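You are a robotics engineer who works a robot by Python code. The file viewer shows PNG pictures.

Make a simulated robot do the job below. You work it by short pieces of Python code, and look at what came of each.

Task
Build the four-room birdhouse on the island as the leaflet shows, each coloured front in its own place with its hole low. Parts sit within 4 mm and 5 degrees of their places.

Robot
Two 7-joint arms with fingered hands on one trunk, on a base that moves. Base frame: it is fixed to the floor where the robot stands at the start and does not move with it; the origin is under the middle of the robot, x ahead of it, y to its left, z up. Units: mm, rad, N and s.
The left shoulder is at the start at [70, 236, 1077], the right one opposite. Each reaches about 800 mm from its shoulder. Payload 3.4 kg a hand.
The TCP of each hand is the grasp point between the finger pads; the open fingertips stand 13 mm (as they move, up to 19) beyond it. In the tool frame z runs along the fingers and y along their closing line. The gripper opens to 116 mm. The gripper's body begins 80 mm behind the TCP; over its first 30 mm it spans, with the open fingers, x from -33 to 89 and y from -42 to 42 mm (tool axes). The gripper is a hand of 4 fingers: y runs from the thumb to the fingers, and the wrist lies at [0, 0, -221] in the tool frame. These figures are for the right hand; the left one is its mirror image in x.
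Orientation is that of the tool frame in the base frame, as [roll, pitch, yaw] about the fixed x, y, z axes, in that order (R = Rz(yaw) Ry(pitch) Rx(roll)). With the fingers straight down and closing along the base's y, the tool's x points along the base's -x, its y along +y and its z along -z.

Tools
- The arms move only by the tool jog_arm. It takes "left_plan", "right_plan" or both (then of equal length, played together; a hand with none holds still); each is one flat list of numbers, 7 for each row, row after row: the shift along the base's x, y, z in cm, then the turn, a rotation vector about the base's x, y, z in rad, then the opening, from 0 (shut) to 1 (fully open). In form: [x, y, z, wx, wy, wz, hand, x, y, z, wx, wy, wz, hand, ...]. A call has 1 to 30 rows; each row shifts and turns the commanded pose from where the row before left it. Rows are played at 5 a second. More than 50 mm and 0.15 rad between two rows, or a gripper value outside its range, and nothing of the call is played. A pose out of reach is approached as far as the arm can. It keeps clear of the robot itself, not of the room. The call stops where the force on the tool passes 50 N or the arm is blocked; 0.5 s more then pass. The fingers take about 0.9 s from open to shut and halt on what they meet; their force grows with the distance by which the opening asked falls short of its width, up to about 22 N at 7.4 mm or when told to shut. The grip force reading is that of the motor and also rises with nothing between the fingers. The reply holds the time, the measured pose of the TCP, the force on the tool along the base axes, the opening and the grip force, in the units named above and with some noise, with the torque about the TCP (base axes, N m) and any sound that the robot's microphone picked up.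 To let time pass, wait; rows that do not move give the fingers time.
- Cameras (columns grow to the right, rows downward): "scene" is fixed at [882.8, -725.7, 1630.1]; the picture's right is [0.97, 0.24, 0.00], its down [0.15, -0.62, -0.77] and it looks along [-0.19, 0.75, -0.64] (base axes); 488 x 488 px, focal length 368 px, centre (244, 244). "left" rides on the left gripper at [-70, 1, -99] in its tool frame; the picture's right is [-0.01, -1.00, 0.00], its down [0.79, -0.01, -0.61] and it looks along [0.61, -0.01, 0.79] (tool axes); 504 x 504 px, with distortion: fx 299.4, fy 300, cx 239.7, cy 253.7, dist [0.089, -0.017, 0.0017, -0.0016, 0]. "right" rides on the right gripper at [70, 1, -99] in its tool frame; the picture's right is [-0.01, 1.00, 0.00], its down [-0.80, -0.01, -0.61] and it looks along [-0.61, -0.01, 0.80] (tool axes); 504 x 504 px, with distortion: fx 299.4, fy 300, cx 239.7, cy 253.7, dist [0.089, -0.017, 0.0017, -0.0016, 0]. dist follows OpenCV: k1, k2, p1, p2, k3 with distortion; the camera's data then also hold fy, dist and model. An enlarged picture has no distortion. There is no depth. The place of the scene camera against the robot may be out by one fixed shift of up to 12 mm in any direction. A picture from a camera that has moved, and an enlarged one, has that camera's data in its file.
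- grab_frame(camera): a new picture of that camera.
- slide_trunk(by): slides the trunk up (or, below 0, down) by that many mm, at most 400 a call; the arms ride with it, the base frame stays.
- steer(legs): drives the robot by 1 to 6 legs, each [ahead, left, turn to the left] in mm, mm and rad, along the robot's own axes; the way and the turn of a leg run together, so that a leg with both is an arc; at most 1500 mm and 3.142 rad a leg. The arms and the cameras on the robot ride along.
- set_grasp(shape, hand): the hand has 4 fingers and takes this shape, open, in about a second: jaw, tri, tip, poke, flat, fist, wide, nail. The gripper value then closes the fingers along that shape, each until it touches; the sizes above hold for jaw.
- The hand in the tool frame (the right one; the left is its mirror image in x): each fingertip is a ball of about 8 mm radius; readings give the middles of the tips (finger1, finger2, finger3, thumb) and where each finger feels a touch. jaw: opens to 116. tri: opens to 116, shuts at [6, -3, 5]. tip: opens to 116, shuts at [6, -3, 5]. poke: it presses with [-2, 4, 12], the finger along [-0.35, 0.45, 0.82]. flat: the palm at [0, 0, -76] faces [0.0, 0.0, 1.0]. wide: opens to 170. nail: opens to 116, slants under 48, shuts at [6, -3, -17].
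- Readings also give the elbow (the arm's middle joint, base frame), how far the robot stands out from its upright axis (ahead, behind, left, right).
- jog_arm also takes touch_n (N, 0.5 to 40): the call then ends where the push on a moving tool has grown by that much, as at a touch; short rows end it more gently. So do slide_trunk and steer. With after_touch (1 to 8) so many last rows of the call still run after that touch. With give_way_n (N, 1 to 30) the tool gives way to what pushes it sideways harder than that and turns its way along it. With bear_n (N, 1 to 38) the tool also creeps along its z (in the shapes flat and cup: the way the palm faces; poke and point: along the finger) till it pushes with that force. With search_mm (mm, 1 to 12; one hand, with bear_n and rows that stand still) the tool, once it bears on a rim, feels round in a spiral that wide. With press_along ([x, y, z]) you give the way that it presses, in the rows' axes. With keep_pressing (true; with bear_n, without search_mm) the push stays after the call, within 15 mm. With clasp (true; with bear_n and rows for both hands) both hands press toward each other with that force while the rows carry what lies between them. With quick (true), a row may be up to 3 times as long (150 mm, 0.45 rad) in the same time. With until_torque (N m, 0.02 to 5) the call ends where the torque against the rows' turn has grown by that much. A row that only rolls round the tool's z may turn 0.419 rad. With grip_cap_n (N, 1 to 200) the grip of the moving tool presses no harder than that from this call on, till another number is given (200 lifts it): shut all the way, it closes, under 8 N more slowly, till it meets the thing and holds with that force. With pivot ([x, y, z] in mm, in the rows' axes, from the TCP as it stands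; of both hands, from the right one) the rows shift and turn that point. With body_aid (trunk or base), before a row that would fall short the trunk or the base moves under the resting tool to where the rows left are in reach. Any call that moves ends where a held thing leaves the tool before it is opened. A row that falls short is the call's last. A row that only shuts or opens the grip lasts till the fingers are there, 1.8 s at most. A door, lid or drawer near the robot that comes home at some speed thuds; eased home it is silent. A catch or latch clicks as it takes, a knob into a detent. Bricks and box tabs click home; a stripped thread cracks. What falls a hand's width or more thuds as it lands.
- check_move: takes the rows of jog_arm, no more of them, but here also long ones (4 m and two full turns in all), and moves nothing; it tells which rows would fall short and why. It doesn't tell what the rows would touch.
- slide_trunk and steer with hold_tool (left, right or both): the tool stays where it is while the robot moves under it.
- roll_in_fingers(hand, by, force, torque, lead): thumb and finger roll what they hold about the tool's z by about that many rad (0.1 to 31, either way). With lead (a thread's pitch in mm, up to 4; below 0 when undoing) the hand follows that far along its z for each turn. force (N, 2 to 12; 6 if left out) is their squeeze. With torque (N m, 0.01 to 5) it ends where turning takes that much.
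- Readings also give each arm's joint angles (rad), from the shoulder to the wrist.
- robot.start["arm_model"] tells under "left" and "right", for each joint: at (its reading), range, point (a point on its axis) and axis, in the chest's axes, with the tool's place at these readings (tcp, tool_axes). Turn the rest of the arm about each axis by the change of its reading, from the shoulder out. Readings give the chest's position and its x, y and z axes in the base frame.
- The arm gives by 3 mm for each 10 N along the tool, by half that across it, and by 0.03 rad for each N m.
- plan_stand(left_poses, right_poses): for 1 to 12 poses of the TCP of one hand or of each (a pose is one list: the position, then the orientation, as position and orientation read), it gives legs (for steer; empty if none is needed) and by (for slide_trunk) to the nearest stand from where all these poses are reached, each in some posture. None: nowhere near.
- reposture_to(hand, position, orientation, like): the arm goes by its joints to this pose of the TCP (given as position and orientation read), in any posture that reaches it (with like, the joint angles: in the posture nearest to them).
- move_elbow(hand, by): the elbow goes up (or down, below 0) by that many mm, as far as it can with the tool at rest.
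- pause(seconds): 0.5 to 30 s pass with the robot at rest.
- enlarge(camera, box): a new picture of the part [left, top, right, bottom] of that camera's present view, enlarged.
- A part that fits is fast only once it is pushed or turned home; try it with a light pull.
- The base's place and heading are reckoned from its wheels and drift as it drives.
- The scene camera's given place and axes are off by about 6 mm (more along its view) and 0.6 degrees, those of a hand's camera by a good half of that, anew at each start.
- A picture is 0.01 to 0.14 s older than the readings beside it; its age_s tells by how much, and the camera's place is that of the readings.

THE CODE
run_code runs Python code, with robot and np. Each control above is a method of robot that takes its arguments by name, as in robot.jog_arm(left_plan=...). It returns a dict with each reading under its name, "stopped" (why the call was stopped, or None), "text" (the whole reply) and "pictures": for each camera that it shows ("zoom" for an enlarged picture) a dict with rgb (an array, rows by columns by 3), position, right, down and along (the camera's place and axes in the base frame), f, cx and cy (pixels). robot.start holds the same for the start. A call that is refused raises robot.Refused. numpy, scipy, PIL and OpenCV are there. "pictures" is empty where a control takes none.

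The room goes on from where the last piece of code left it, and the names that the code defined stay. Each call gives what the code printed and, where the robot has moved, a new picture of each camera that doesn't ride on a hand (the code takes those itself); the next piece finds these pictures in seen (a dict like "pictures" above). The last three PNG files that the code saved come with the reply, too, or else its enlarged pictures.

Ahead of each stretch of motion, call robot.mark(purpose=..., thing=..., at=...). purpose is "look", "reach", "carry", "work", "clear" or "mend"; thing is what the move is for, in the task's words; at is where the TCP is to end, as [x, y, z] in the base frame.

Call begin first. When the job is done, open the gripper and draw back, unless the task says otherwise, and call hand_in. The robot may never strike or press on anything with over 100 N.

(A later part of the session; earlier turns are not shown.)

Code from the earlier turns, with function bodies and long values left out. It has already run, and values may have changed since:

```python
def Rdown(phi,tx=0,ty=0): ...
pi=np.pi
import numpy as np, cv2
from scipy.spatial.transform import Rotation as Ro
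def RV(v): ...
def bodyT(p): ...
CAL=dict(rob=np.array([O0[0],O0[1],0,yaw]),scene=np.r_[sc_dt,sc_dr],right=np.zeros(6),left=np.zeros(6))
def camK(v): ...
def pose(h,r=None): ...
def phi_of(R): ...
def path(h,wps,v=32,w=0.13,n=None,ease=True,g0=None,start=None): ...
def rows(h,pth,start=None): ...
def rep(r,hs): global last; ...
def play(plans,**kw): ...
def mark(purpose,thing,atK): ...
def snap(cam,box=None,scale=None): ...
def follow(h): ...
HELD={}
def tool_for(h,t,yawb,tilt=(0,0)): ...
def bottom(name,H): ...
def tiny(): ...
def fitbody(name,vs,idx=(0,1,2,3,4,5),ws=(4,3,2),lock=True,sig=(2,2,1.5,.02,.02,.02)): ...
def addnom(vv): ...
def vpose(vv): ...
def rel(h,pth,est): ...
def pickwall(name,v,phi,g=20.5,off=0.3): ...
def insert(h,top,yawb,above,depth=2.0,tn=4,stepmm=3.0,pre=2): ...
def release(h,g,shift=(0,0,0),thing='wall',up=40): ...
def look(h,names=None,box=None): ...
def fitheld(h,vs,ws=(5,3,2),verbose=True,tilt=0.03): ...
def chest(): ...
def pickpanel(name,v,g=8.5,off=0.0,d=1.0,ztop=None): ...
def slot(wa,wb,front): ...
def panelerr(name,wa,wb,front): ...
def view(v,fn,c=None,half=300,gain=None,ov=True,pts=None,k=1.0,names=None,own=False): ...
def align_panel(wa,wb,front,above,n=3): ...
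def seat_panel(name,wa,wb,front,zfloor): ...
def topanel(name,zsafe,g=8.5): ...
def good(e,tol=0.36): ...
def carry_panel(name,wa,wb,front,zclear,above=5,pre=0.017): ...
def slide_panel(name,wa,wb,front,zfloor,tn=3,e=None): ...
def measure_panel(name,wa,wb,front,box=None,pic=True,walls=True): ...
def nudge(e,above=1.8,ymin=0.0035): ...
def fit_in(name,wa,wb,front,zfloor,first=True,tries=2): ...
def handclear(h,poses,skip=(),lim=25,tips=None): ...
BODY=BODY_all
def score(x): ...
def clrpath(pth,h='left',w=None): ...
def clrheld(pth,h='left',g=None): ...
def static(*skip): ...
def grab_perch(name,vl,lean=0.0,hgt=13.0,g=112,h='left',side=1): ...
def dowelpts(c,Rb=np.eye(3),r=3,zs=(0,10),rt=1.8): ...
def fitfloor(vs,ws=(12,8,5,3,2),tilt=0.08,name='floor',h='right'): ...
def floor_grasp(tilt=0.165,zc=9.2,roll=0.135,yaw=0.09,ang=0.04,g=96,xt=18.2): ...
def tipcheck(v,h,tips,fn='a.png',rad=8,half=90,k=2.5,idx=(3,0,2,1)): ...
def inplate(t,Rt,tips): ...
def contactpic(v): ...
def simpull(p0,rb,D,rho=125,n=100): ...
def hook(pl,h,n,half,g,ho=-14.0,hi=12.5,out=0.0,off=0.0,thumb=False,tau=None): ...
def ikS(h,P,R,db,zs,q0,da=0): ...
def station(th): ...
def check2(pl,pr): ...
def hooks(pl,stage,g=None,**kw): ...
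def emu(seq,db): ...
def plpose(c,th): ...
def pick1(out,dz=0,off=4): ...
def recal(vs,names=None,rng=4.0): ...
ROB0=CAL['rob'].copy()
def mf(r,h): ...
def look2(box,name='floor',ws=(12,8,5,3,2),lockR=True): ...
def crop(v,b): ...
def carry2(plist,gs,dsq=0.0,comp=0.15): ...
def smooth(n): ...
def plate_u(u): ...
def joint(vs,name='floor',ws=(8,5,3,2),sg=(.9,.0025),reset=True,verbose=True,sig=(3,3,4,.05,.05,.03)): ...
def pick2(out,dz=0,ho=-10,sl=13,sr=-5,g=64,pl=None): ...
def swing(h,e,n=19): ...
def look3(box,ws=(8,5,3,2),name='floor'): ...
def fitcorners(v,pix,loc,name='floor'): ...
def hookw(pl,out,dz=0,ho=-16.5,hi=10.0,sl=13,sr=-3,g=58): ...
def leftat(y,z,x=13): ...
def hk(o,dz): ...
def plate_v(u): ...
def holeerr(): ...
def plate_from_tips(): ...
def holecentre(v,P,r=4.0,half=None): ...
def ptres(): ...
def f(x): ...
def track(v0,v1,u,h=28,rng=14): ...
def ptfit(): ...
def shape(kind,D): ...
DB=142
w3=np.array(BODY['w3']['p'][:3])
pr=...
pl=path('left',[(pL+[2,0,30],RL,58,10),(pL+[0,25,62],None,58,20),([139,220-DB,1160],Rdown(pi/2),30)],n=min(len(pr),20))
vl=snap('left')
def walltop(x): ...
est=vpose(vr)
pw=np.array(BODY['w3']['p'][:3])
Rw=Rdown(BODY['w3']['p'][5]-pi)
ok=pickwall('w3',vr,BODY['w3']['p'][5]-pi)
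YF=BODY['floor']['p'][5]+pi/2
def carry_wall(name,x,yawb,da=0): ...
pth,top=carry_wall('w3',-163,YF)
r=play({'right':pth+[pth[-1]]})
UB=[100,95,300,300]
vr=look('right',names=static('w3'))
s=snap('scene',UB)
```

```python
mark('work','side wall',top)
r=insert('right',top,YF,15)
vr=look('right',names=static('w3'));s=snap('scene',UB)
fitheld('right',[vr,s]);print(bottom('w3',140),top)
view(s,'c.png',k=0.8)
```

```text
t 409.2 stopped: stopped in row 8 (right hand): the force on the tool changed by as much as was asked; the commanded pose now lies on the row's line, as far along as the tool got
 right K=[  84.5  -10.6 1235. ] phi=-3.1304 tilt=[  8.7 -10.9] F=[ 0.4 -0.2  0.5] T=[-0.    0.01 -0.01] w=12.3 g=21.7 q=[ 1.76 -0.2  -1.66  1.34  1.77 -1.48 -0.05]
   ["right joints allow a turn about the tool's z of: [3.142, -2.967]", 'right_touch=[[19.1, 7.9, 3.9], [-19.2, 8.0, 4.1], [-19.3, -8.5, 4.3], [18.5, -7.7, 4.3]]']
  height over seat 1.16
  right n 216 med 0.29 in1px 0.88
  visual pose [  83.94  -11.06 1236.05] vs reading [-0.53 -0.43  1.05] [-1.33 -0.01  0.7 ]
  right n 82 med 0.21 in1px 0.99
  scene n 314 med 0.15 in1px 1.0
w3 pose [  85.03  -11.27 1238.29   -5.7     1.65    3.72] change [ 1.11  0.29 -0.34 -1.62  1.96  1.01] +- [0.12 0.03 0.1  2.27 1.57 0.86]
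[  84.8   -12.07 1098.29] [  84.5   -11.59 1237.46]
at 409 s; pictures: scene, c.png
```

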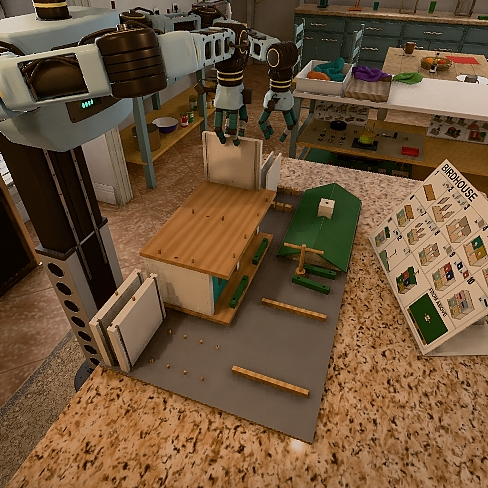

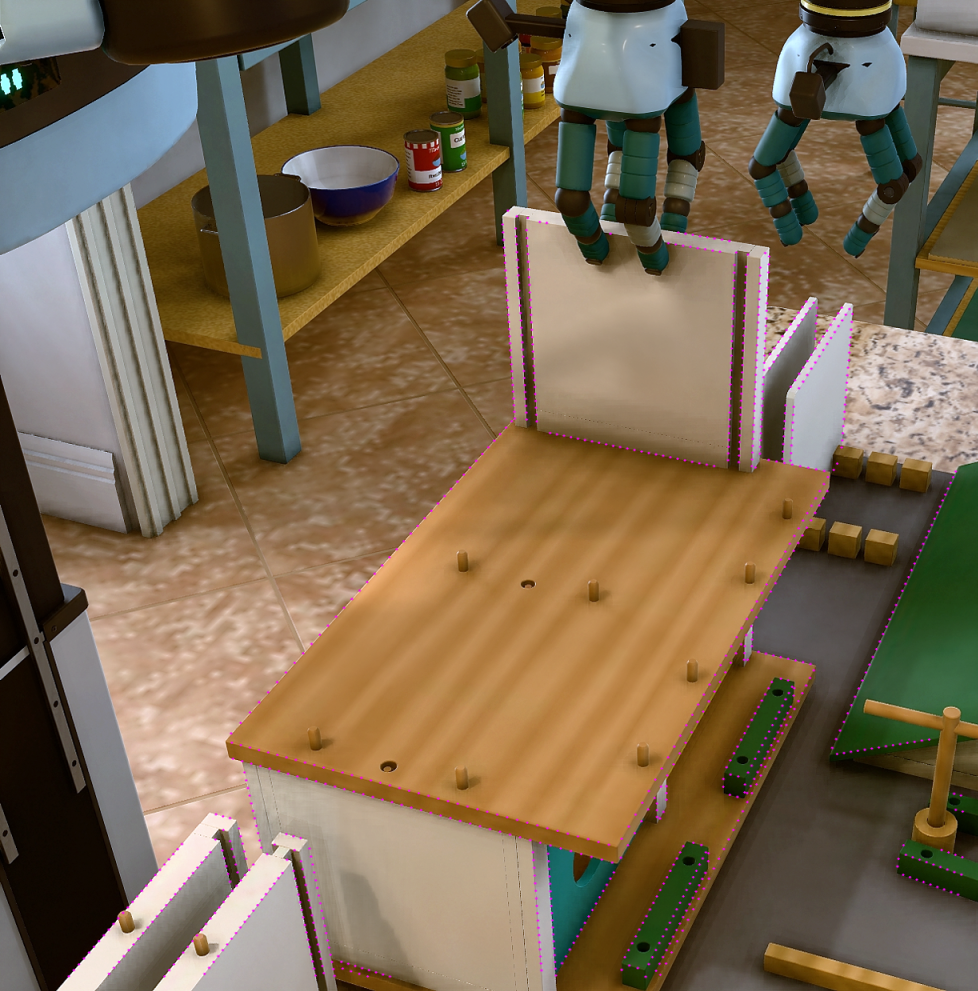

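```python
release('right',30,thing='side wall');print(last.get('right_touch'))
def towall2(name,phi,g=30):
    pw=np.array(BODY[name]['p'][:3]);Rw=Rdown(phi);p,R=pose('right')
    pth=path('right',[(p+[0,0,42],R,g,18),([pw[0]+15,-370,1215],Rw,g,50),(pw+[0,0,70],Rw,g,25),(pw+[0,0,20],Rw,g)],v=36,w=0.14)
    N=len(pth);pth=[(a,b,g if i<N-7 else 20.5) for i,(a,b,_) in enumerate(pth)]
    mark('reach','middle wall' if BODY[name]['kind']=='mid' else 'side wall',pw);return pth
ph=BODY['w2']['p'][5]-pi;pth=towall2('w2',ph);print(len(pth),handclear('right',pth))
r=play({'right':pth})
vr=look('right');s=snap('scene',UB)
fitbody('w3',[s],sig=(.7,.7,.7,.01,.005,.01))
ok=pickwall('w2',vr,ph);print(ok)
view(vr,'a.png',k=0.5)
```

```text
t 410.6 stopped: None
 right K=[  85.   -11.4 1234.6] phi=-3.1304 tilt=[  8.7 -12.9] F=[ 0.3  0.2 -0.6] T=[-0.03 -0.02  0.01] w=30.1 g=0.0 q=[ 1.76 -0.2  -1.66  1.34  1.77 -1.48 -0.05]
   ["right joints allow a turn about the tool's z of: [3.142, -2.967]", 'right_mean force=[0.03, -0.08, -0.25]']
None
19 {'w1': 12.4, 'w2': 10.2, 'w3': 6.9}
t 415.5 stopped: None
 right K=[  47.6 -450.1 1085.7] phi=-1.5632 tilt=[-0.   3.6] F=[-0.   0.1  0.2] T=[ 0.01 -0.01 -0.01] w=20.5 g=0.1 q=[ 1.37  1.4  -1.81  2.28  1.25 -1.27 -2.21]
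   ["right joints allow a turn about the tool's z of: [5.236, -0.698]"]
  right n 273 med 0.3 in1px 0.97
  visual pose [  47.25 -450.49 1086.74] vs reading [-0.35 -0.36  1.04] [ 0.5  -2.53  2.59]
  scene n 352 med 0.12 in1px 1.0
w3 [  84.7   -11.68 1237.85    1.77    1.11    7.68] +- [0.23 0.55 0.28 2.82 1.63 2.63]
correction [0.8  0.52]
t 417.1 stopped: None
 right K=[  49.  -449.3 1065. ] phi=-1.5632 tilt=[-0.   3.6] F=[-0.7 -0.6  0.3] T=[ 0.    0.05 -0.02] w=20.5 g=0.0 q=[ 1.32  1.36 -1.83  2.24  1.2  -1.22 -2.2 ]
   ["right joints allow a turn about the tool's z of: [5.236, -0.698]"]
t 418.3 stopped: None
 right K=[  49.  -449.4 1062.6] phi=-1.5632 tilt=[-0.   5.6] F=[ 0.4  0.8 -0.4] T=[-0.01 -0.    0.02] w=12.7 g=22.0 q=[ 1.32  1.36 -1.83  2.23  1.2  -1.21 -2.2 ]
   ["right joints allow a turn about the tool's z of: [5.236, -0.698]", 'right_mean force=[-0.1, -0.02, 0.35]', 'right_touch=[[19.0, 9.2, 3.6], [-18.7, 8.0, 4.2], [-18.9, -7.1, 4.1], [17.9, -7.1, 3.3]]']
  tips [[18.8, 13.9, 4.0], [-18.6, 13.6, 4.2], [-19.3, -11.6, 4.2], [18.4, -11.8, 3.4]]
True
at 418 s; pictures: scene, a.png
```

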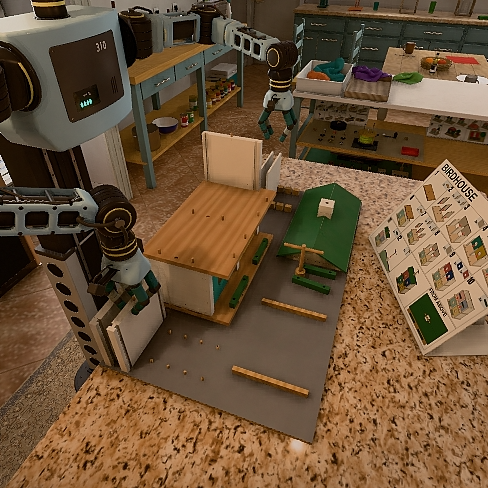

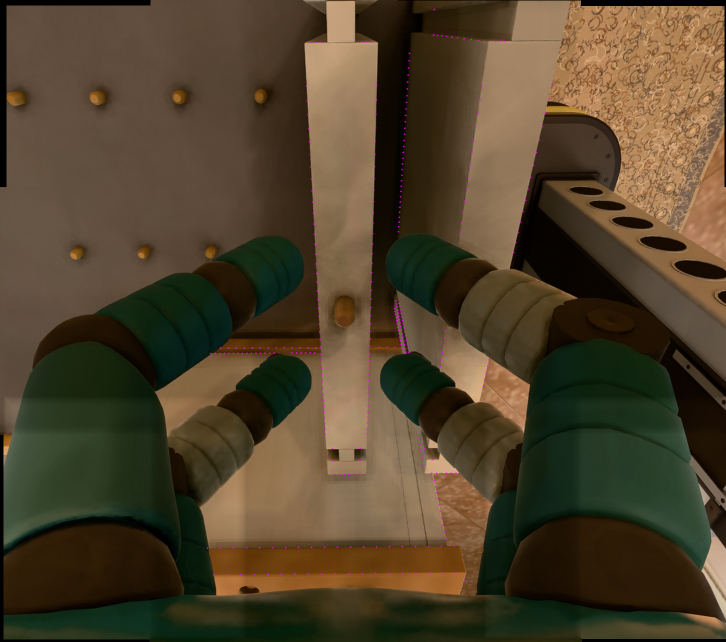

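```python
BODY['floor']['p'][2]=1097.6
pth,top=carry_wall('w2',0,YF,da=30)
print(len(pth),robot.check_move(right_plan=rows('right',pth[:30]))['text'][:60])
mark('carry','middle wall',top)
r=play({'right':pth+[pth[-1]]});follow('right')
vr=look('right',names=static('w2'));s=snap('scene',UB)
fitheld('right',[vr,s]);print(bottom('w2',140),top)
view(vr,'a.png',k=0.5);view(s,'c.png',k=0.7)
```

```text
23 every row is in reach
right fingertips at the last pose, as 
t 424.3 stopped: None
 right K=[  83.3 -175.2 1256. ] phi=-3.1394 tilt=[7.6 1. ] F=[ 1.4  0.3 -1.3] T=[0.01 0.01 0.01] w=12.6 g=21.9 q=[ 1.82  0.4  -1.65  1.93  1.79 -1.5  -0.05]
   ["right joints allow a turn about the tool's z of: [3.665, -2.967]", 'right_touch=[[19.3, 9.0, 4.5], [-19.1, 8.4, 4.1], [-19.2, -7.6, 3.9], [18.5, -6.8, 3.5]]']
  right n 74 med 0.19 in1px 1.0
  visual pose [  83.81 -174.92 1256.02] vs reading [0.54 0.3  0.02] [-1.83 -0.2   2.04]
  right n 88 med 0.26 in1px 0.98
  scene n 344 med 0.19 in1px 1.0
w2 pose [  83.82 -174.66 1258.08   -4.63    2.45   -5.52] change [  0.55   0.58   0.58  -6.62   1.44 -10.49] +- [0.05 0.03 0.09 1.58 1.01 0.8 ]
[  83.48 -175.3  1118.09] [  85.2  -174.59 1237.62]
at 424 s; pictures: scene, a.png, c.png
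```

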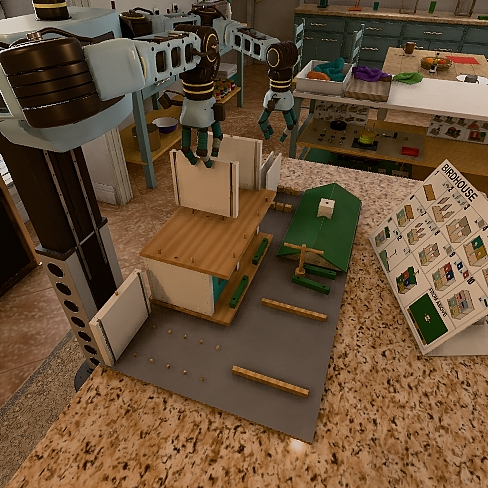

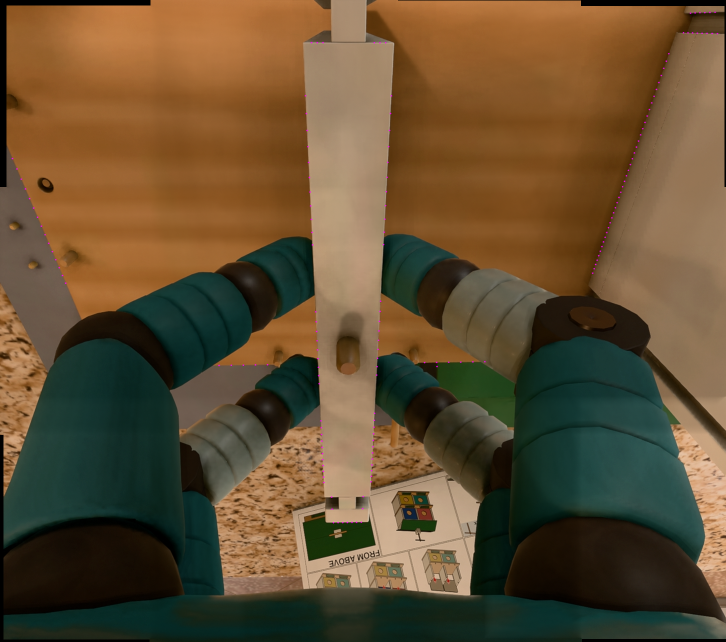

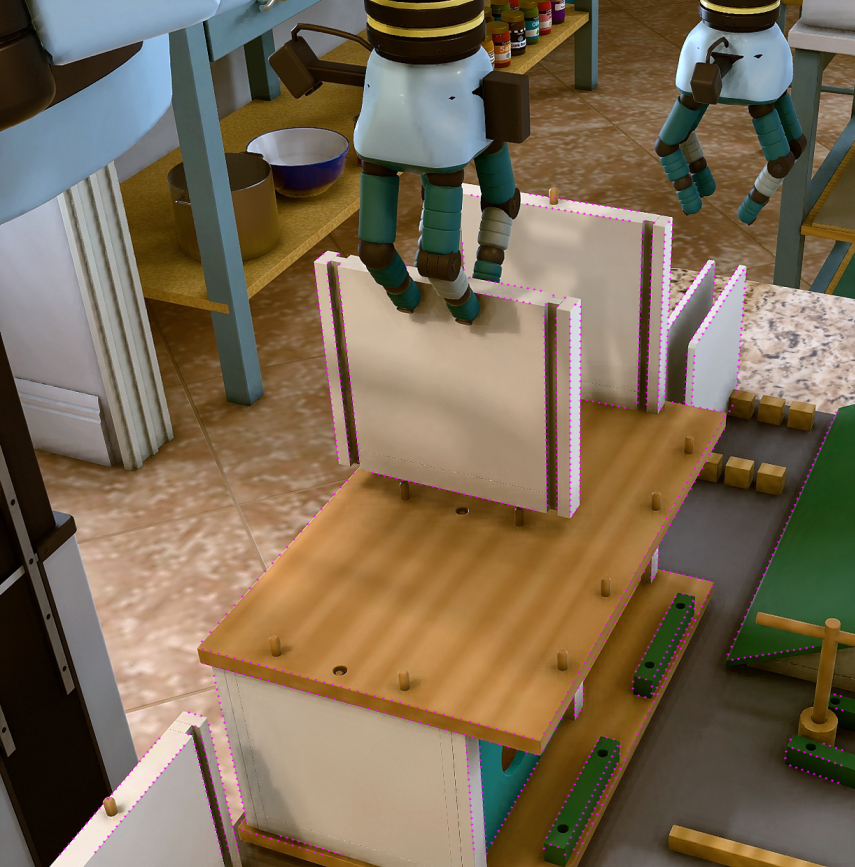

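```python
mark('work','middle wall',top)
r=insert('right',top,YF,15,depth=1.5)
vr=look('right',names=static('w2'));s=snap('scene',UB)
fitheld('right',[vr,s]);print(bottom('w2',140),top)
view(s,'c.png',k=0.7)
```

```text
t 426.7 stopped: stopped in row 8 (right hand): the force on the tool changed by as much as was asked; the commanded pose now lies on the row's line, as far along as the tool got
 right K=[  86.  -175.4 1235.2] phi=-3.1294 tilt=[3.6 0. ] F=[-0.2  0.6 -0.8] T=[ 0.01 -0.03 -0.01] w=12.6 g=21.9 q=[ 1.8   0.39 -1.69  1.93  1.76 -1.46 -0.06]
   ["right joints allow a turn about the tool's z of: [3.142, -2.967]", 'right_touch=[[18.8, 8.5, 3.6], [-19.1, 7.7, 4.1], [-19.2, -8.1, 3.8], [17.7, -6.2, 4.6]]']
  height over seat -0.33
  right n 57 med 0.16 in1px 0.98
  visual pose [  84.99 -175.14 1235.95] vs reading [-1.02  0.3   0.75] [1.11 1.09 1.39]
  right n 89 med 0.19 in1px 0.9
  scene n 339 med 0.17 in1px 1.0
w2 pose [  85.05 -174.97 1238.16   -1.48    1.67    4.53] change [-1.5  -0.11  0.88  7.16  0.31  0.06] +- [0.07 0.03 0.09 1.59 1.09 0.81]
[  84.82 -175.18 1098.16] [  85.2  -174.59 1237.62]
at 427 s; pictures: scene, c.png
```

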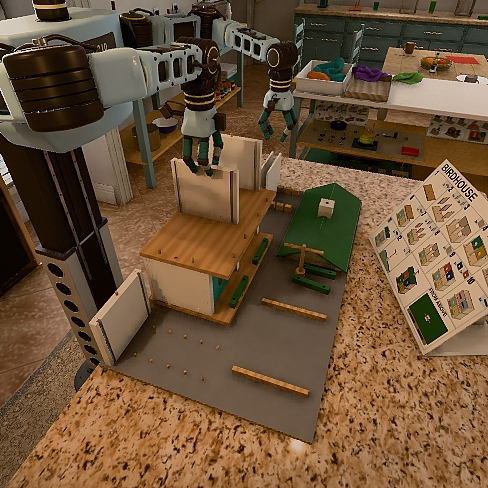

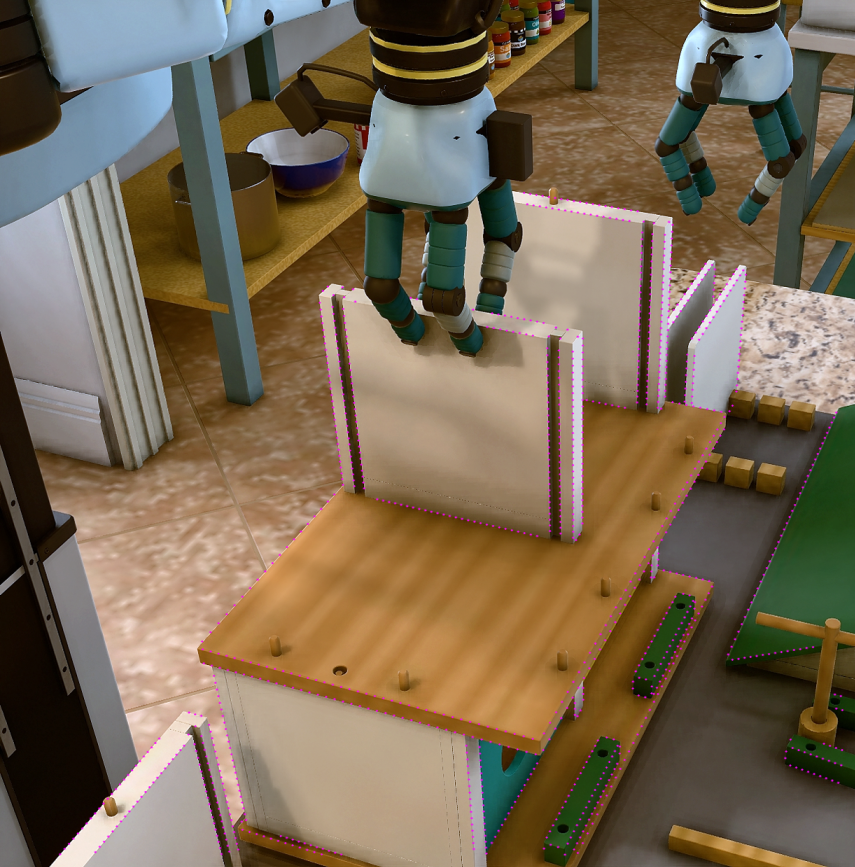

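```python
release('right',30,thing='middle wall');print(last.get('right_touch'))
ph=BODY['w1']['p'][5];pw=np.array(BODY['w1']['p'][:3]);Rw=Rdown(ph);p,R=pose('right');g=30
pth=path('right',[(p+[0,0,42],R,g,18),([55,-390,1225],Rw,g,45),(pw+[8,0,75],Rw,g,25),(pw+[0,0,20],Rw,g)],v=34,w=0.14)
N=len(pth);pth=[(a,b,g if i<N-7 else 20.5) for i,(a,b,_) in enumerate(pth)]
txt=robot.check_move(right_plan=rows('right',pth))['text'];print(len(pth),handclear('right',pth),txt[:300])
if txt.startswith('every'):
    mark('reach','side wall',pw);r=play({'right':pth})
    vr=look('right');s=snap('scene',UB)
    fitbody('w2',[s],sig=(.7,.7,.7,.01,.005,.01))
    fitbody('w1',[vr],lock=False,idx=(0,1,5),sig=(1,1,1,.01,.01,.01))
    ok=pickwall('w1',vr,ph);print(ok)
    view(vr,'a.png',k=0.5)
else: tiny()
```

```text
t 428.1 stopped: None
 right K=[  85.9 -175.3 1234.7] phi=-3.1294 tilt=[3.6 2. ] F=[-0.3  0.2  0.1] T=[-0.03 -0.02 -0.01] w=32.5 g=0.0 q=[ 1.8   0.39 -1.69  1.93  1.76 -1.46 -0.06]
   ["right joints allow a turn about the tool's z of: [3.142, -2.967]", 'right_mean force=[0.3, -0.16, -0.15]']
None
20 {'w1': 10.2, 'w2': 6.6} every row is in reach
right fingertips at the last pose, as now bent (base frame): [[530.0, -277.0, 1084.0], [527.0, -314.0, 1084.0], [481.0, -310.0, 1084.0], [483.0, -273.0, 1084.0]]
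t 433.3 stopped: None
 right K=[   7.3 -449.5 1085.8] phi=1.5868 tilt=[-0.9 -3.6] F=[ 0.5 -0.2 -0.4] T=[-0.01 -0.03  0.02] w=20.4 g=0.1 q=[ 1.62  1.5  -2.12  2.42  1.18 -1.25  0.98]
   ["right joints allow a turn about the tool's z of: [1.92, -4.014]"]
  right n 87 med 0.15 in1px 0.99
  visual pose [   7.81 -449.54 1086.36] vs reading [ 0.49 -0.07  0.56] [-1.69  3.26  0.17]
  scene n 389 med 0.1 in1px 1.0
w2 [  84.81 -175.07 1237.78    2.65    1.66    4.86] +- [0.24 0.48 0.3  2.1  1.4  1.99]
  right n 95 med 0.14 in1px 0.99
w1 [   7.65 -450.29 1065.75    0.      0.   1580.49] +- [0.04 0.09 1.01]
correction [ 0.14 -0.75]
t 435.1 stopped: None
 right K=[   7.8 -449.1 1065.9] phi=1.5788 tilt=[-2.  -2.6] F=[0.7 0.4 0.4] T=[ 0.02 -0.03 -0.04] w=20.4 g=0.1 q=[ 1.57  1.47 -2.14  2.38  1.13 -1.19  1.01]
   ["right joints allow a turn about the tool's z of: [1.92, -4.014]"]
t 436.2 stopped: None
 right K=[   7.  -450.7 1063.1] phi=1.5788 tilt=[-4.  -2.6] F=[-0.8  0.6  0.1] T=[-0.06 -0.05  0.01] w=12.4 g=21.8 q=[ 1.56  1.46 -2.14  2.38  1.12 -1.18  1.01]
   ["right joints allow a turn about the tool's z of: [1.92, -4.014]", 'right_mean force=[-0.15, -0.17, 0.67]', 'right_touch=[[18.4, 8.9, 4.0], [-18.9, 9.4, 3.4], [-18.9, -6.8, 4.6], [18.0, -7.3, 3.9]]']
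  tips [[19.3, 13.3, 3.2], [-19.1, 14.1, 4.6], [-19.3, -12.3, 3.4], [17.7, -12.3, 3.5]]
True
at 436 s; pictures: scene, a.png
```

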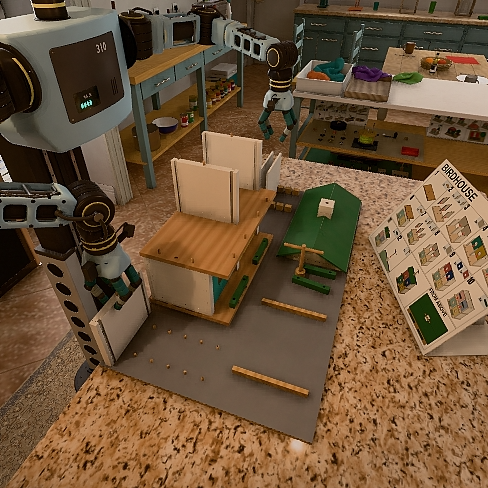

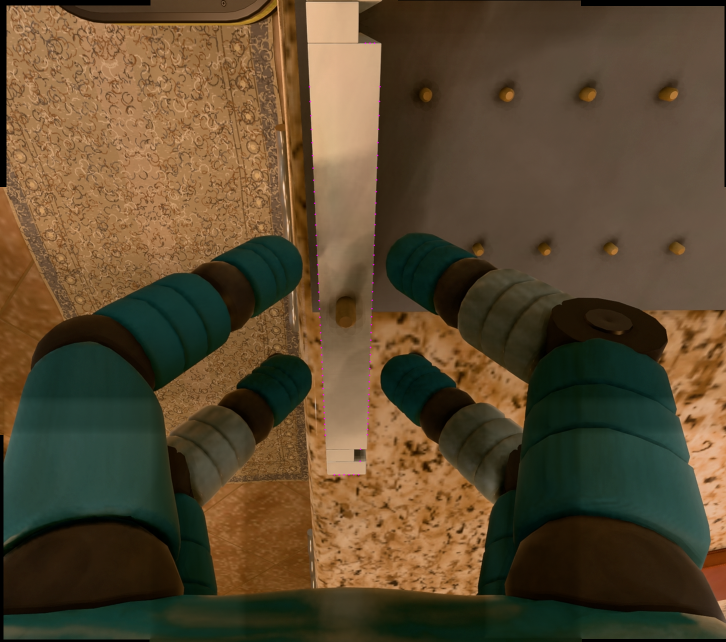

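```python
BODY['floor']['p'][2]=1097.7
top=walltop(163);P,Rt=tool_for('right',top+[0,0,18],YF+pi);p,R=pose('right')
Rm=RV(Ro.from_matrix(Rt@R.T).as_rotvec()*0.4)@R
pth=path('right',[(p+[0,0,22],R,None,6),([60,-452,1150],Rm,None,25),([84,-440,1272],Rt,None,30),([P[0],P[1],1274],Rt,None,12),(P,Rt)],v=30,w=0.14)
txt=robot.check_move(right_plan=rows('right',pth[:30]))['text'];print(len(pth),txt[:60])
print([ (a.round(0).tolist(),round(phi_of(b),2)) for a,b,_ in pth[8:]])
if txt.startswith('every'):
    mark('carry','side wall',top)
    r=play({'right':pth+[pth[-1]]});follow('right')
    vr=look('right',names=static('w1'));s=snap('scene',UB)
    fitheld('right',[vr,s]);print(bottom('w1',140),top)
    view(vr,'a.png',k=0.5);view(s,'c.png',k=0.7)
```

```text
18 every row is in reach
right fingertips at the last pose, as 
[([69.0, -447.0, 1198.0], np.float64(2.58)), ([73.0, -446.0, 1216.0], np.float64(2.71)), ([76.0, -444.0, 1234.0], np.float64(2.85)), ([80.0, -441.0, 1251.0], np.float64(2.99)), ([82.0, -435.0, 1263.0], np.float64(3.12)), ([85.0, -410.0, 1273.0], np.float64(-3.14)), ([85.0, -381.0, 1273.0], np.float64(-3.14)), ([86.0, -351.0, 1274.0], np.float64(-3.14)), ([86.0, -338.0, 1263.0], np.float64(-3.14)), ([86.0, -338.0, 1254.0], np.float64(-3.14))]
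t 441.1 stopped: None
 right K=[  86.7 -336.  1254.8] phi=-3.1374 tilt=[5.6 2. ] F=[ 0.5  0.1 -1.6] T=[0.01 0.01 0.  ] w=12.4 g=22.0 q=[ 1.89  0.98 -1.74  2.21  1.77 -1.54 -0.36]
   ["right joints allow a turn about the tool's z of: [3.316, -2.618]", 'right_touch=[[18.1, 9.0, 4.1], [-18.7, 9.0, 4.4], [-18.5, -6.8, 3.4], [19.5, -6.8, 4.5]]']
  right n 59 med 0.12 in1px 1.0
  visual pose [  85.97 -336.24 1255.26] vs reading [-0.73 -0.22  0.46] [-0.72  0.65 -0.29]
  right n 81 med 0.28 in1px 0.95
  scene n 190 med 0.17 in1px 1.0
w1 pose [   85.8   -335.56  1257.21    -8.24     7.76 -3134.03] change [ -0.9    0.47   0.91 -11.22   1.75   1.66] +- [0.12 0.03 0.09 1.28 1.48 0.82]
[  84.71 -336.71 1117.22] [  85.89 -337.59 1237.59]
at 441 s; pictures: scene, a.png, c.png
```

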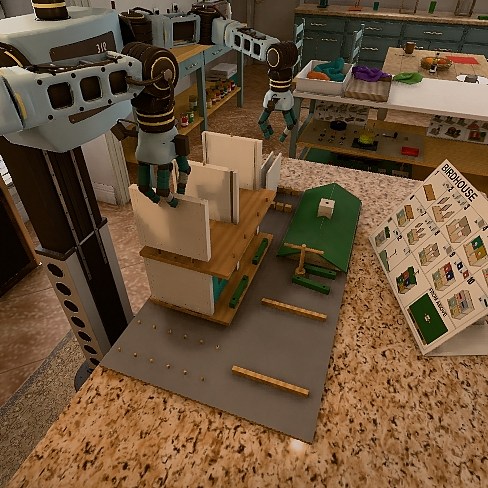

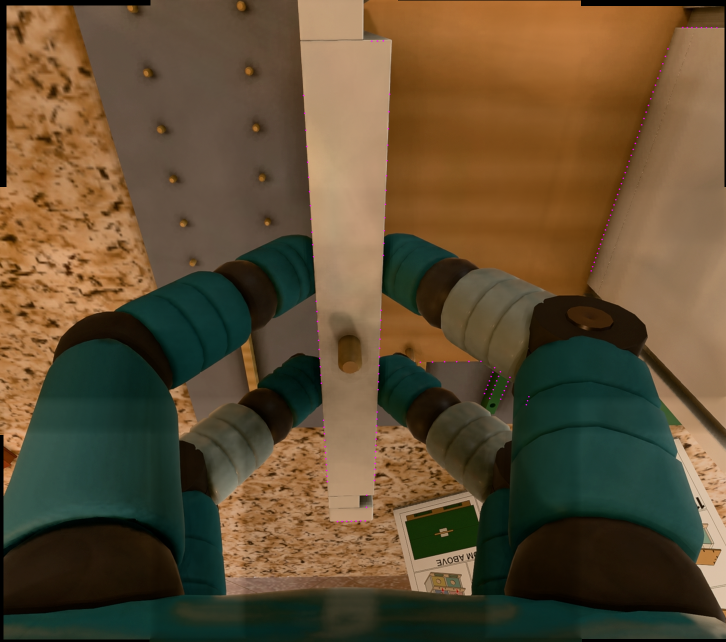

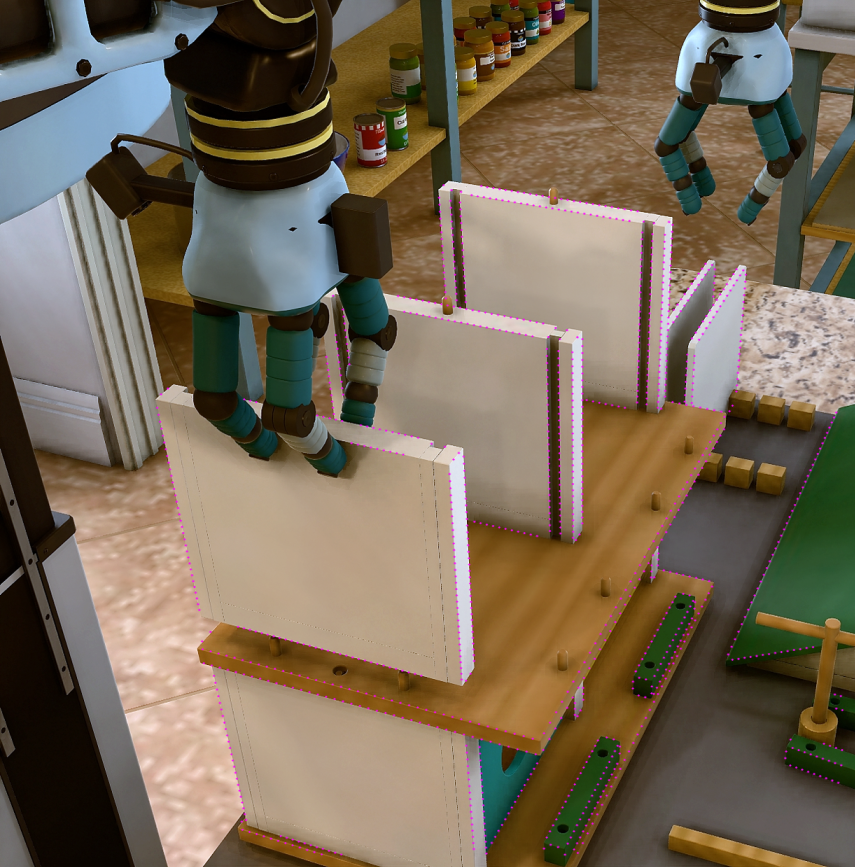

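```python
top=top+[-0.3,-0.3,0]
mark('work','side wall',top)
r=insert('right',top,YF+pi,15,depth=1.5)
vr=look('right',names=static('w1'));s=snap('scene',UB)
fitheld('right',[vr,s]);print(bottom('w1',140),top)
view(s,'c.png',k=0.7)
```

```text
t 442.7 stopped: stopped in row 6 (right hand): the force on the tool changed by as much as was asked; the commanded pose now lies on the row's line, as far along as the tool got
 right K=[  86.6 -338.8 1246.4] phi=-3.1364 tilt=[ 6.6 -2. ] F=[-0.4  0.1 -1.1] T=[-0.02  0.04 -0.03] w=12.5 g=22.0 q=[ 1.87  1.   -1.74  2.22  1.74 -1.53 -0.36]
   ["right joints allow a turn about the tool's z of: [3.316, -2.618]", 'right_touch=[[19.3, 9.2, 4.4], [-18.5, 9.7, 3.2], [-17.9, -6.8, 4.3], [19.1, -7.6, 5.1]]']
  height over seat 11.22
  right n 61 med 0.2 in1px 0.97
  visual pose [  85.94 -338.64 1247.27] vs reading [-0.64  0.21  0.87] [-0.18 -1.77 -0.58]
  right n 86 med 0.16 in1px 0.99
  scene n 188 med 0.13 in1px 0.99
w1 pose [   85.63  -338.16  1249.48    -5.76     6.26 -3128.27] change [-0.05  0.23  0.67  1.47  2.5   4.77] +- [0.06 0.03 0.09 1.26 1.12 0.83]
[  84.75 -338.97 1109.48] [  85.59 -337.89 1237.59]
at 443 s; pictures: scene, c.png
```

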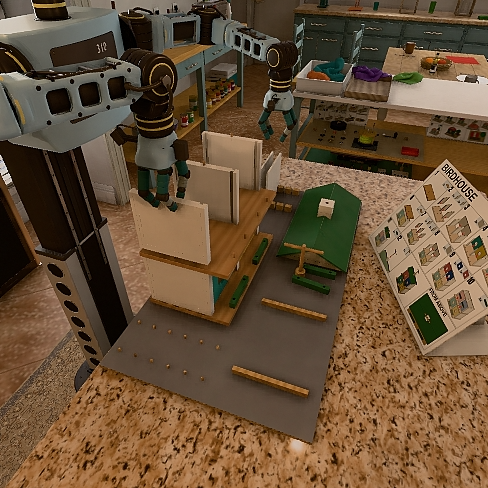

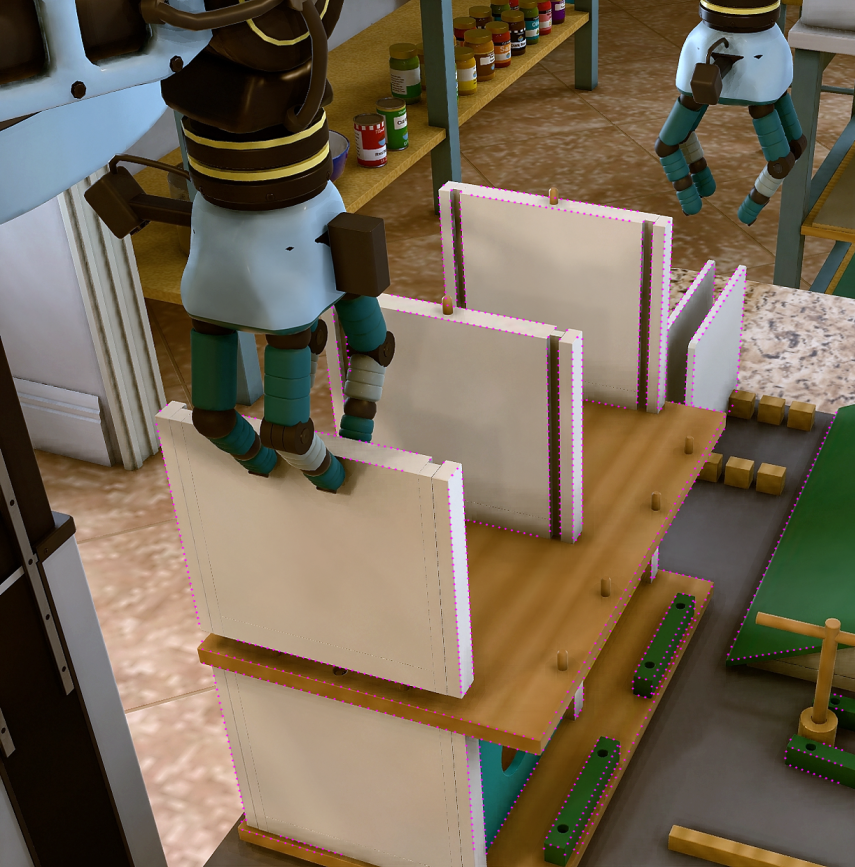

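```python
top=walltop(163)
p,R=pose('right');d=top-[0,0,140]-bottom('w1',140);d[2]=0;print(d)
P=p+d;h=BODY['w1']['p'][2]-top[2]
pth=[(P+[0,0,1.0],R,0),(P+[0,0,1.0],R,0)]+[(P+[0,0,-z],R,0) for z in np.linspace(1,h+1.2,6)]
r=play({'right':pth},touch_n=4);follow('right')
vr=look('right',names=static('w1'));s=snap('scene',UB)
fitheld('right',[vr,s]);print(bottom('w1',140),top)
view(s,'c.png',k=0.7)
```

```text
[1.14 1.38 0.  ]
t 444.8 stopped: None
 right K=[  86.8 -337.1 1235.2] phi=-3.1394 tilt=[ 6.6 -7. ] F=[-0.4 -0.9  1.8] T=[-0.03 -0.02  0.01] w=12.4 g=21.9 q=[ 1.84  0.99 -1.76  2.22  1.71 -1.51 -0.36]
   ["right joints allow a turn about the tool's z of: [3.316, -2.618]", 'right_touch=[[19.3, 8.3, 4.4], [-20.1, 8.6, 3.5], [-18.8, -7.5, 4.0], [19.2, -7.5, 4.2]]']
  right n 53 med 0.11 in1px 0.96
  visual pose [  86.53 -337.4  1235.72] vs reading [-0.27 -0.29  0.52] [-0.56  0.39  1.88]
  right n 83 med 0.21 in1px 0.99
  scene n 199 med 0.18 in1px 1.0
w1 pose [   86.46  -336.94  1237.77    -4.48     0.1  -3129.47] change [ 0.63 -0.51 -0.51  1.26 -1.18  1.82] +- [0.09 0.03 0.09 1.22 1.25 0.8 ]
[  86.45 -337.56 1097.77] [  85.89 -337.59 1237.59]
at 445 s; pictures: scene, c.png
```

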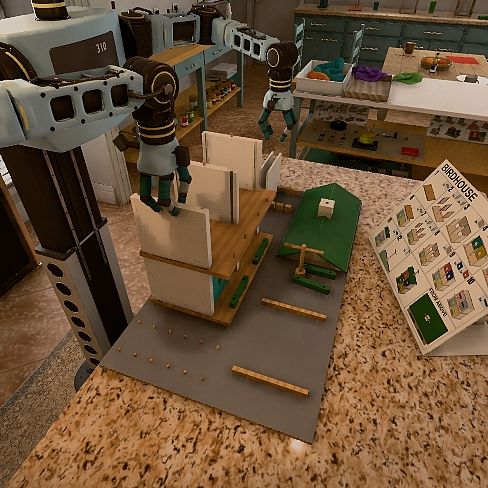

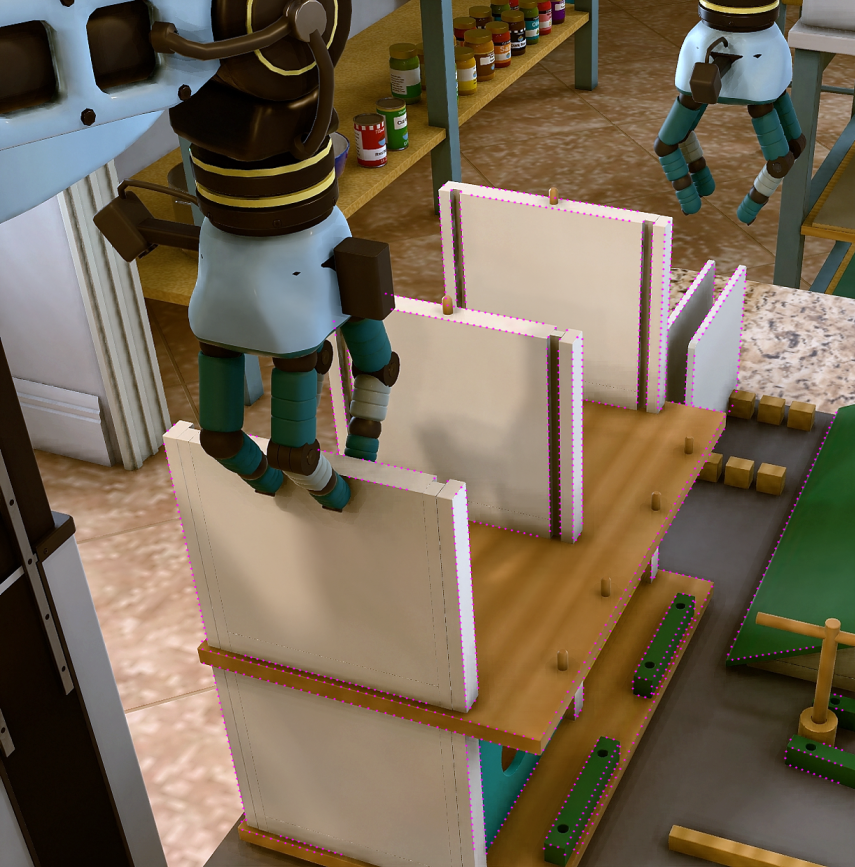

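```python
import inspect
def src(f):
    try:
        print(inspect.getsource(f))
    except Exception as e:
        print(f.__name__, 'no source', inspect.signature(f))
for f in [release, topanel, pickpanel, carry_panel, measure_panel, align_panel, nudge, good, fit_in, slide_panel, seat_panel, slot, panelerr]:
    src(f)
print(HELD)
for k,v in BODY.items(): print(k, v)
tiny()
```

```text
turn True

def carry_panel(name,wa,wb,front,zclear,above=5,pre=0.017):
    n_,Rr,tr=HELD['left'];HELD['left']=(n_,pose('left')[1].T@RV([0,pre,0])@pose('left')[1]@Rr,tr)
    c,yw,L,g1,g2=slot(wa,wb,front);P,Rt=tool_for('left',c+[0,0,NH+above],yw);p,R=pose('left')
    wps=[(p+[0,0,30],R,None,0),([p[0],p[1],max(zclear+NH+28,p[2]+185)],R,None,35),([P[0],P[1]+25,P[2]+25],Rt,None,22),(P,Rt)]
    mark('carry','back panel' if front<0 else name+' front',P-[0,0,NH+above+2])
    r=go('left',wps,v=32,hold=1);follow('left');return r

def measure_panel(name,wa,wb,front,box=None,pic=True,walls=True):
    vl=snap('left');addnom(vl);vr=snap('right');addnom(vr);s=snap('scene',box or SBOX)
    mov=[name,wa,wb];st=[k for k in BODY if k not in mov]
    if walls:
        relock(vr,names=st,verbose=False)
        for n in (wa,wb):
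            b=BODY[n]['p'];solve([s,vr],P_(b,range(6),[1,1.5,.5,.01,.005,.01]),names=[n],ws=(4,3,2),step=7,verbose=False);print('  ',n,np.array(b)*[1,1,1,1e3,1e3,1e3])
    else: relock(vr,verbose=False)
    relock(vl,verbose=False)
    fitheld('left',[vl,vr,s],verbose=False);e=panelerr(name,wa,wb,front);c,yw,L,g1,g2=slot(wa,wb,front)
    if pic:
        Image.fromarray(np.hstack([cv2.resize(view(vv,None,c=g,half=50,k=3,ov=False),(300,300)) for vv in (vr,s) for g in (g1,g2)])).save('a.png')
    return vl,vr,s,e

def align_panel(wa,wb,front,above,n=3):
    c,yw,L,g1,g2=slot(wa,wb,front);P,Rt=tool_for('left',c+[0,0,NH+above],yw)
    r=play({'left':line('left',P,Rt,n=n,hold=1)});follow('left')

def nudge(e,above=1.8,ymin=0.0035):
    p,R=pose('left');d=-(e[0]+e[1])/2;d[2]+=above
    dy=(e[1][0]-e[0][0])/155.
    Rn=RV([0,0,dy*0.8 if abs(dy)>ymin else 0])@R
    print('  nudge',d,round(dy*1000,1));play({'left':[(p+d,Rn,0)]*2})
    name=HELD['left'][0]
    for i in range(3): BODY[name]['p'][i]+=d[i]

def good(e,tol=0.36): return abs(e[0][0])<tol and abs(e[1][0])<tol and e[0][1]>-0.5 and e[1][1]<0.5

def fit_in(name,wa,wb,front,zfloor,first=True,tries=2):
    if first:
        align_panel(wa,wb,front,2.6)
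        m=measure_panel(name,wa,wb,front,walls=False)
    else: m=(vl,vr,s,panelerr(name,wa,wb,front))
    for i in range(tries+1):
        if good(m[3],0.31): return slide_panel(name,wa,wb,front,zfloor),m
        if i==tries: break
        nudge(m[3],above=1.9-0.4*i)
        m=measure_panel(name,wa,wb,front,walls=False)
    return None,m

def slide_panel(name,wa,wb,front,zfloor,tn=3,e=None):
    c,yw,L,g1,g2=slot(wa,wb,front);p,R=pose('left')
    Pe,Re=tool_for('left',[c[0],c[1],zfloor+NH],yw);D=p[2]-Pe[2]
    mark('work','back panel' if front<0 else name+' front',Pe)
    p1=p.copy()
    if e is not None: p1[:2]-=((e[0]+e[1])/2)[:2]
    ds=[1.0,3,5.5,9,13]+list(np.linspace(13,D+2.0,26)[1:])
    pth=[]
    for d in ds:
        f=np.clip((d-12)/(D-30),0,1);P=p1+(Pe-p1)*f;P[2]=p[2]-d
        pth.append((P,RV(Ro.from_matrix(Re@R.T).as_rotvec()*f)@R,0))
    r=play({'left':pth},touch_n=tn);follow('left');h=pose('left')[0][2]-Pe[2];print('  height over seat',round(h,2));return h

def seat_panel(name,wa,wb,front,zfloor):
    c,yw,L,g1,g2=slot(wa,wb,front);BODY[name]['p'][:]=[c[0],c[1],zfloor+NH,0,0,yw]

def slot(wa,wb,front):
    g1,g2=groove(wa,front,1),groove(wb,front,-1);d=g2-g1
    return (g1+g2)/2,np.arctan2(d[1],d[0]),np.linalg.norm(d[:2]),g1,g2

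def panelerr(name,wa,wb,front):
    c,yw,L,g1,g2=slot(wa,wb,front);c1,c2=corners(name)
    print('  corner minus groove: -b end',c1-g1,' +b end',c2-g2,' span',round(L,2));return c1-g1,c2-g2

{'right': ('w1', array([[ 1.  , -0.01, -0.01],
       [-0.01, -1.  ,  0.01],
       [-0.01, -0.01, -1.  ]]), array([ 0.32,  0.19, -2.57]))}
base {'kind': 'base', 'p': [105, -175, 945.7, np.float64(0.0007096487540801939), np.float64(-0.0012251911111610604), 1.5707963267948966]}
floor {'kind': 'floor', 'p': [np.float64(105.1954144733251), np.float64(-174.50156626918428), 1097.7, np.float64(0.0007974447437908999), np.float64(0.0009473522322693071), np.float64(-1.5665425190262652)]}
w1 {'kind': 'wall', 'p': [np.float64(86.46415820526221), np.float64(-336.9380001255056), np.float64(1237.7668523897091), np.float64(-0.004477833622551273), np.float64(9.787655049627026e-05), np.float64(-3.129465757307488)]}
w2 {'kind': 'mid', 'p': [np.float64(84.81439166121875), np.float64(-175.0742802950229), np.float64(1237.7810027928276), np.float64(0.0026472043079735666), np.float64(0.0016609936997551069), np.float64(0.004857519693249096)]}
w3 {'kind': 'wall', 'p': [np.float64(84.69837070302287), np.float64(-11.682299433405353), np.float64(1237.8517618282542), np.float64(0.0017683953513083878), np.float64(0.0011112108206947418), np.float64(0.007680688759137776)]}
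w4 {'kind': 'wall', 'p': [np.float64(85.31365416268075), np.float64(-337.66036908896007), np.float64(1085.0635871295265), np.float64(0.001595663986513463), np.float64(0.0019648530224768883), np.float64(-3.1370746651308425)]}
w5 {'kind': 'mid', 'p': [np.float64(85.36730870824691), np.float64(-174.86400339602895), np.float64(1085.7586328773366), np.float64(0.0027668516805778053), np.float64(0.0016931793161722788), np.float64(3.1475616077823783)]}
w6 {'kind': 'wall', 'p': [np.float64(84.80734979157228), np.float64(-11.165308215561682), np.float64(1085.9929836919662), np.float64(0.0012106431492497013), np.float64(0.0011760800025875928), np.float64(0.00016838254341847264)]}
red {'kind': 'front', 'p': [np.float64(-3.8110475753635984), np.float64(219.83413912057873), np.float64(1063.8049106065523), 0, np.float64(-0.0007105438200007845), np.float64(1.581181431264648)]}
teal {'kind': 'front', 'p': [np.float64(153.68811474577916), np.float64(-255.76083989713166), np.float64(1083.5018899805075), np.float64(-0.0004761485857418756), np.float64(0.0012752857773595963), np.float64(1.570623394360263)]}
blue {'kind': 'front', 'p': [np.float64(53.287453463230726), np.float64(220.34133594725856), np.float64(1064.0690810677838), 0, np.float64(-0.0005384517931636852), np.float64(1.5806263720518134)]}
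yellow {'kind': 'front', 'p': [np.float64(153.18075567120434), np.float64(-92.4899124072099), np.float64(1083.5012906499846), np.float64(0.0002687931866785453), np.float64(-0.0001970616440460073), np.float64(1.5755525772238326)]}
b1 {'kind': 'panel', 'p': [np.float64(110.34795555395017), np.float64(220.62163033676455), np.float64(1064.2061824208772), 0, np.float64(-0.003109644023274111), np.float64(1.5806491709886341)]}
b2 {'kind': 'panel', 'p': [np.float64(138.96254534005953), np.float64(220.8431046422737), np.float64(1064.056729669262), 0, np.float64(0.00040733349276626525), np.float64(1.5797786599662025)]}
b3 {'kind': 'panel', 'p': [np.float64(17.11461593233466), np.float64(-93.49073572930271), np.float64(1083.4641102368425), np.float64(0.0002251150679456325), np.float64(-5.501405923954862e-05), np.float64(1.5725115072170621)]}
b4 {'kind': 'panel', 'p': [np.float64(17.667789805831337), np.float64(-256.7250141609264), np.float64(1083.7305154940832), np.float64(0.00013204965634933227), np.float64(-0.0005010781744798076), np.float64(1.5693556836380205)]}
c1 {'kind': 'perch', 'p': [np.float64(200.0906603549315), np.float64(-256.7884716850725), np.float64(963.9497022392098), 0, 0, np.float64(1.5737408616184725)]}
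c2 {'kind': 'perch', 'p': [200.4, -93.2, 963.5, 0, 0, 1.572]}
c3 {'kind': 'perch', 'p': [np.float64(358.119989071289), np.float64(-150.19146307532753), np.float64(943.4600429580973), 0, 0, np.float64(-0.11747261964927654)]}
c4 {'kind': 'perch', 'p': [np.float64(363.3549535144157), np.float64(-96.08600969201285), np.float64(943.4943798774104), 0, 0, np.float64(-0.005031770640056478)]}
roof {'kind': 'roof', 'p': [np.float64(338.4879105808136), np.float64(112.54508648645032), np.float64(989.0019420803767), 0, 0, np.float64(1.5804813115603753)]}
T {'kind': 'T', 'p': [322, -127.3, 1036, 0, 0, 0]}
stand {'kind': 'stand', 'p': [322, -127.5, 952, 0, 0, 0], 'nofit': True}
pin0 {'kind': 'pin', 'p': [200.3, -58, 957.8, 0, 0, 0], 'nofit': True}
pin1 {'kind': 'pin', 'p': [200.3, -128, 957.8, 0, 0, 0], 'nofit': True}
at 445 s; pictures: none.png
```

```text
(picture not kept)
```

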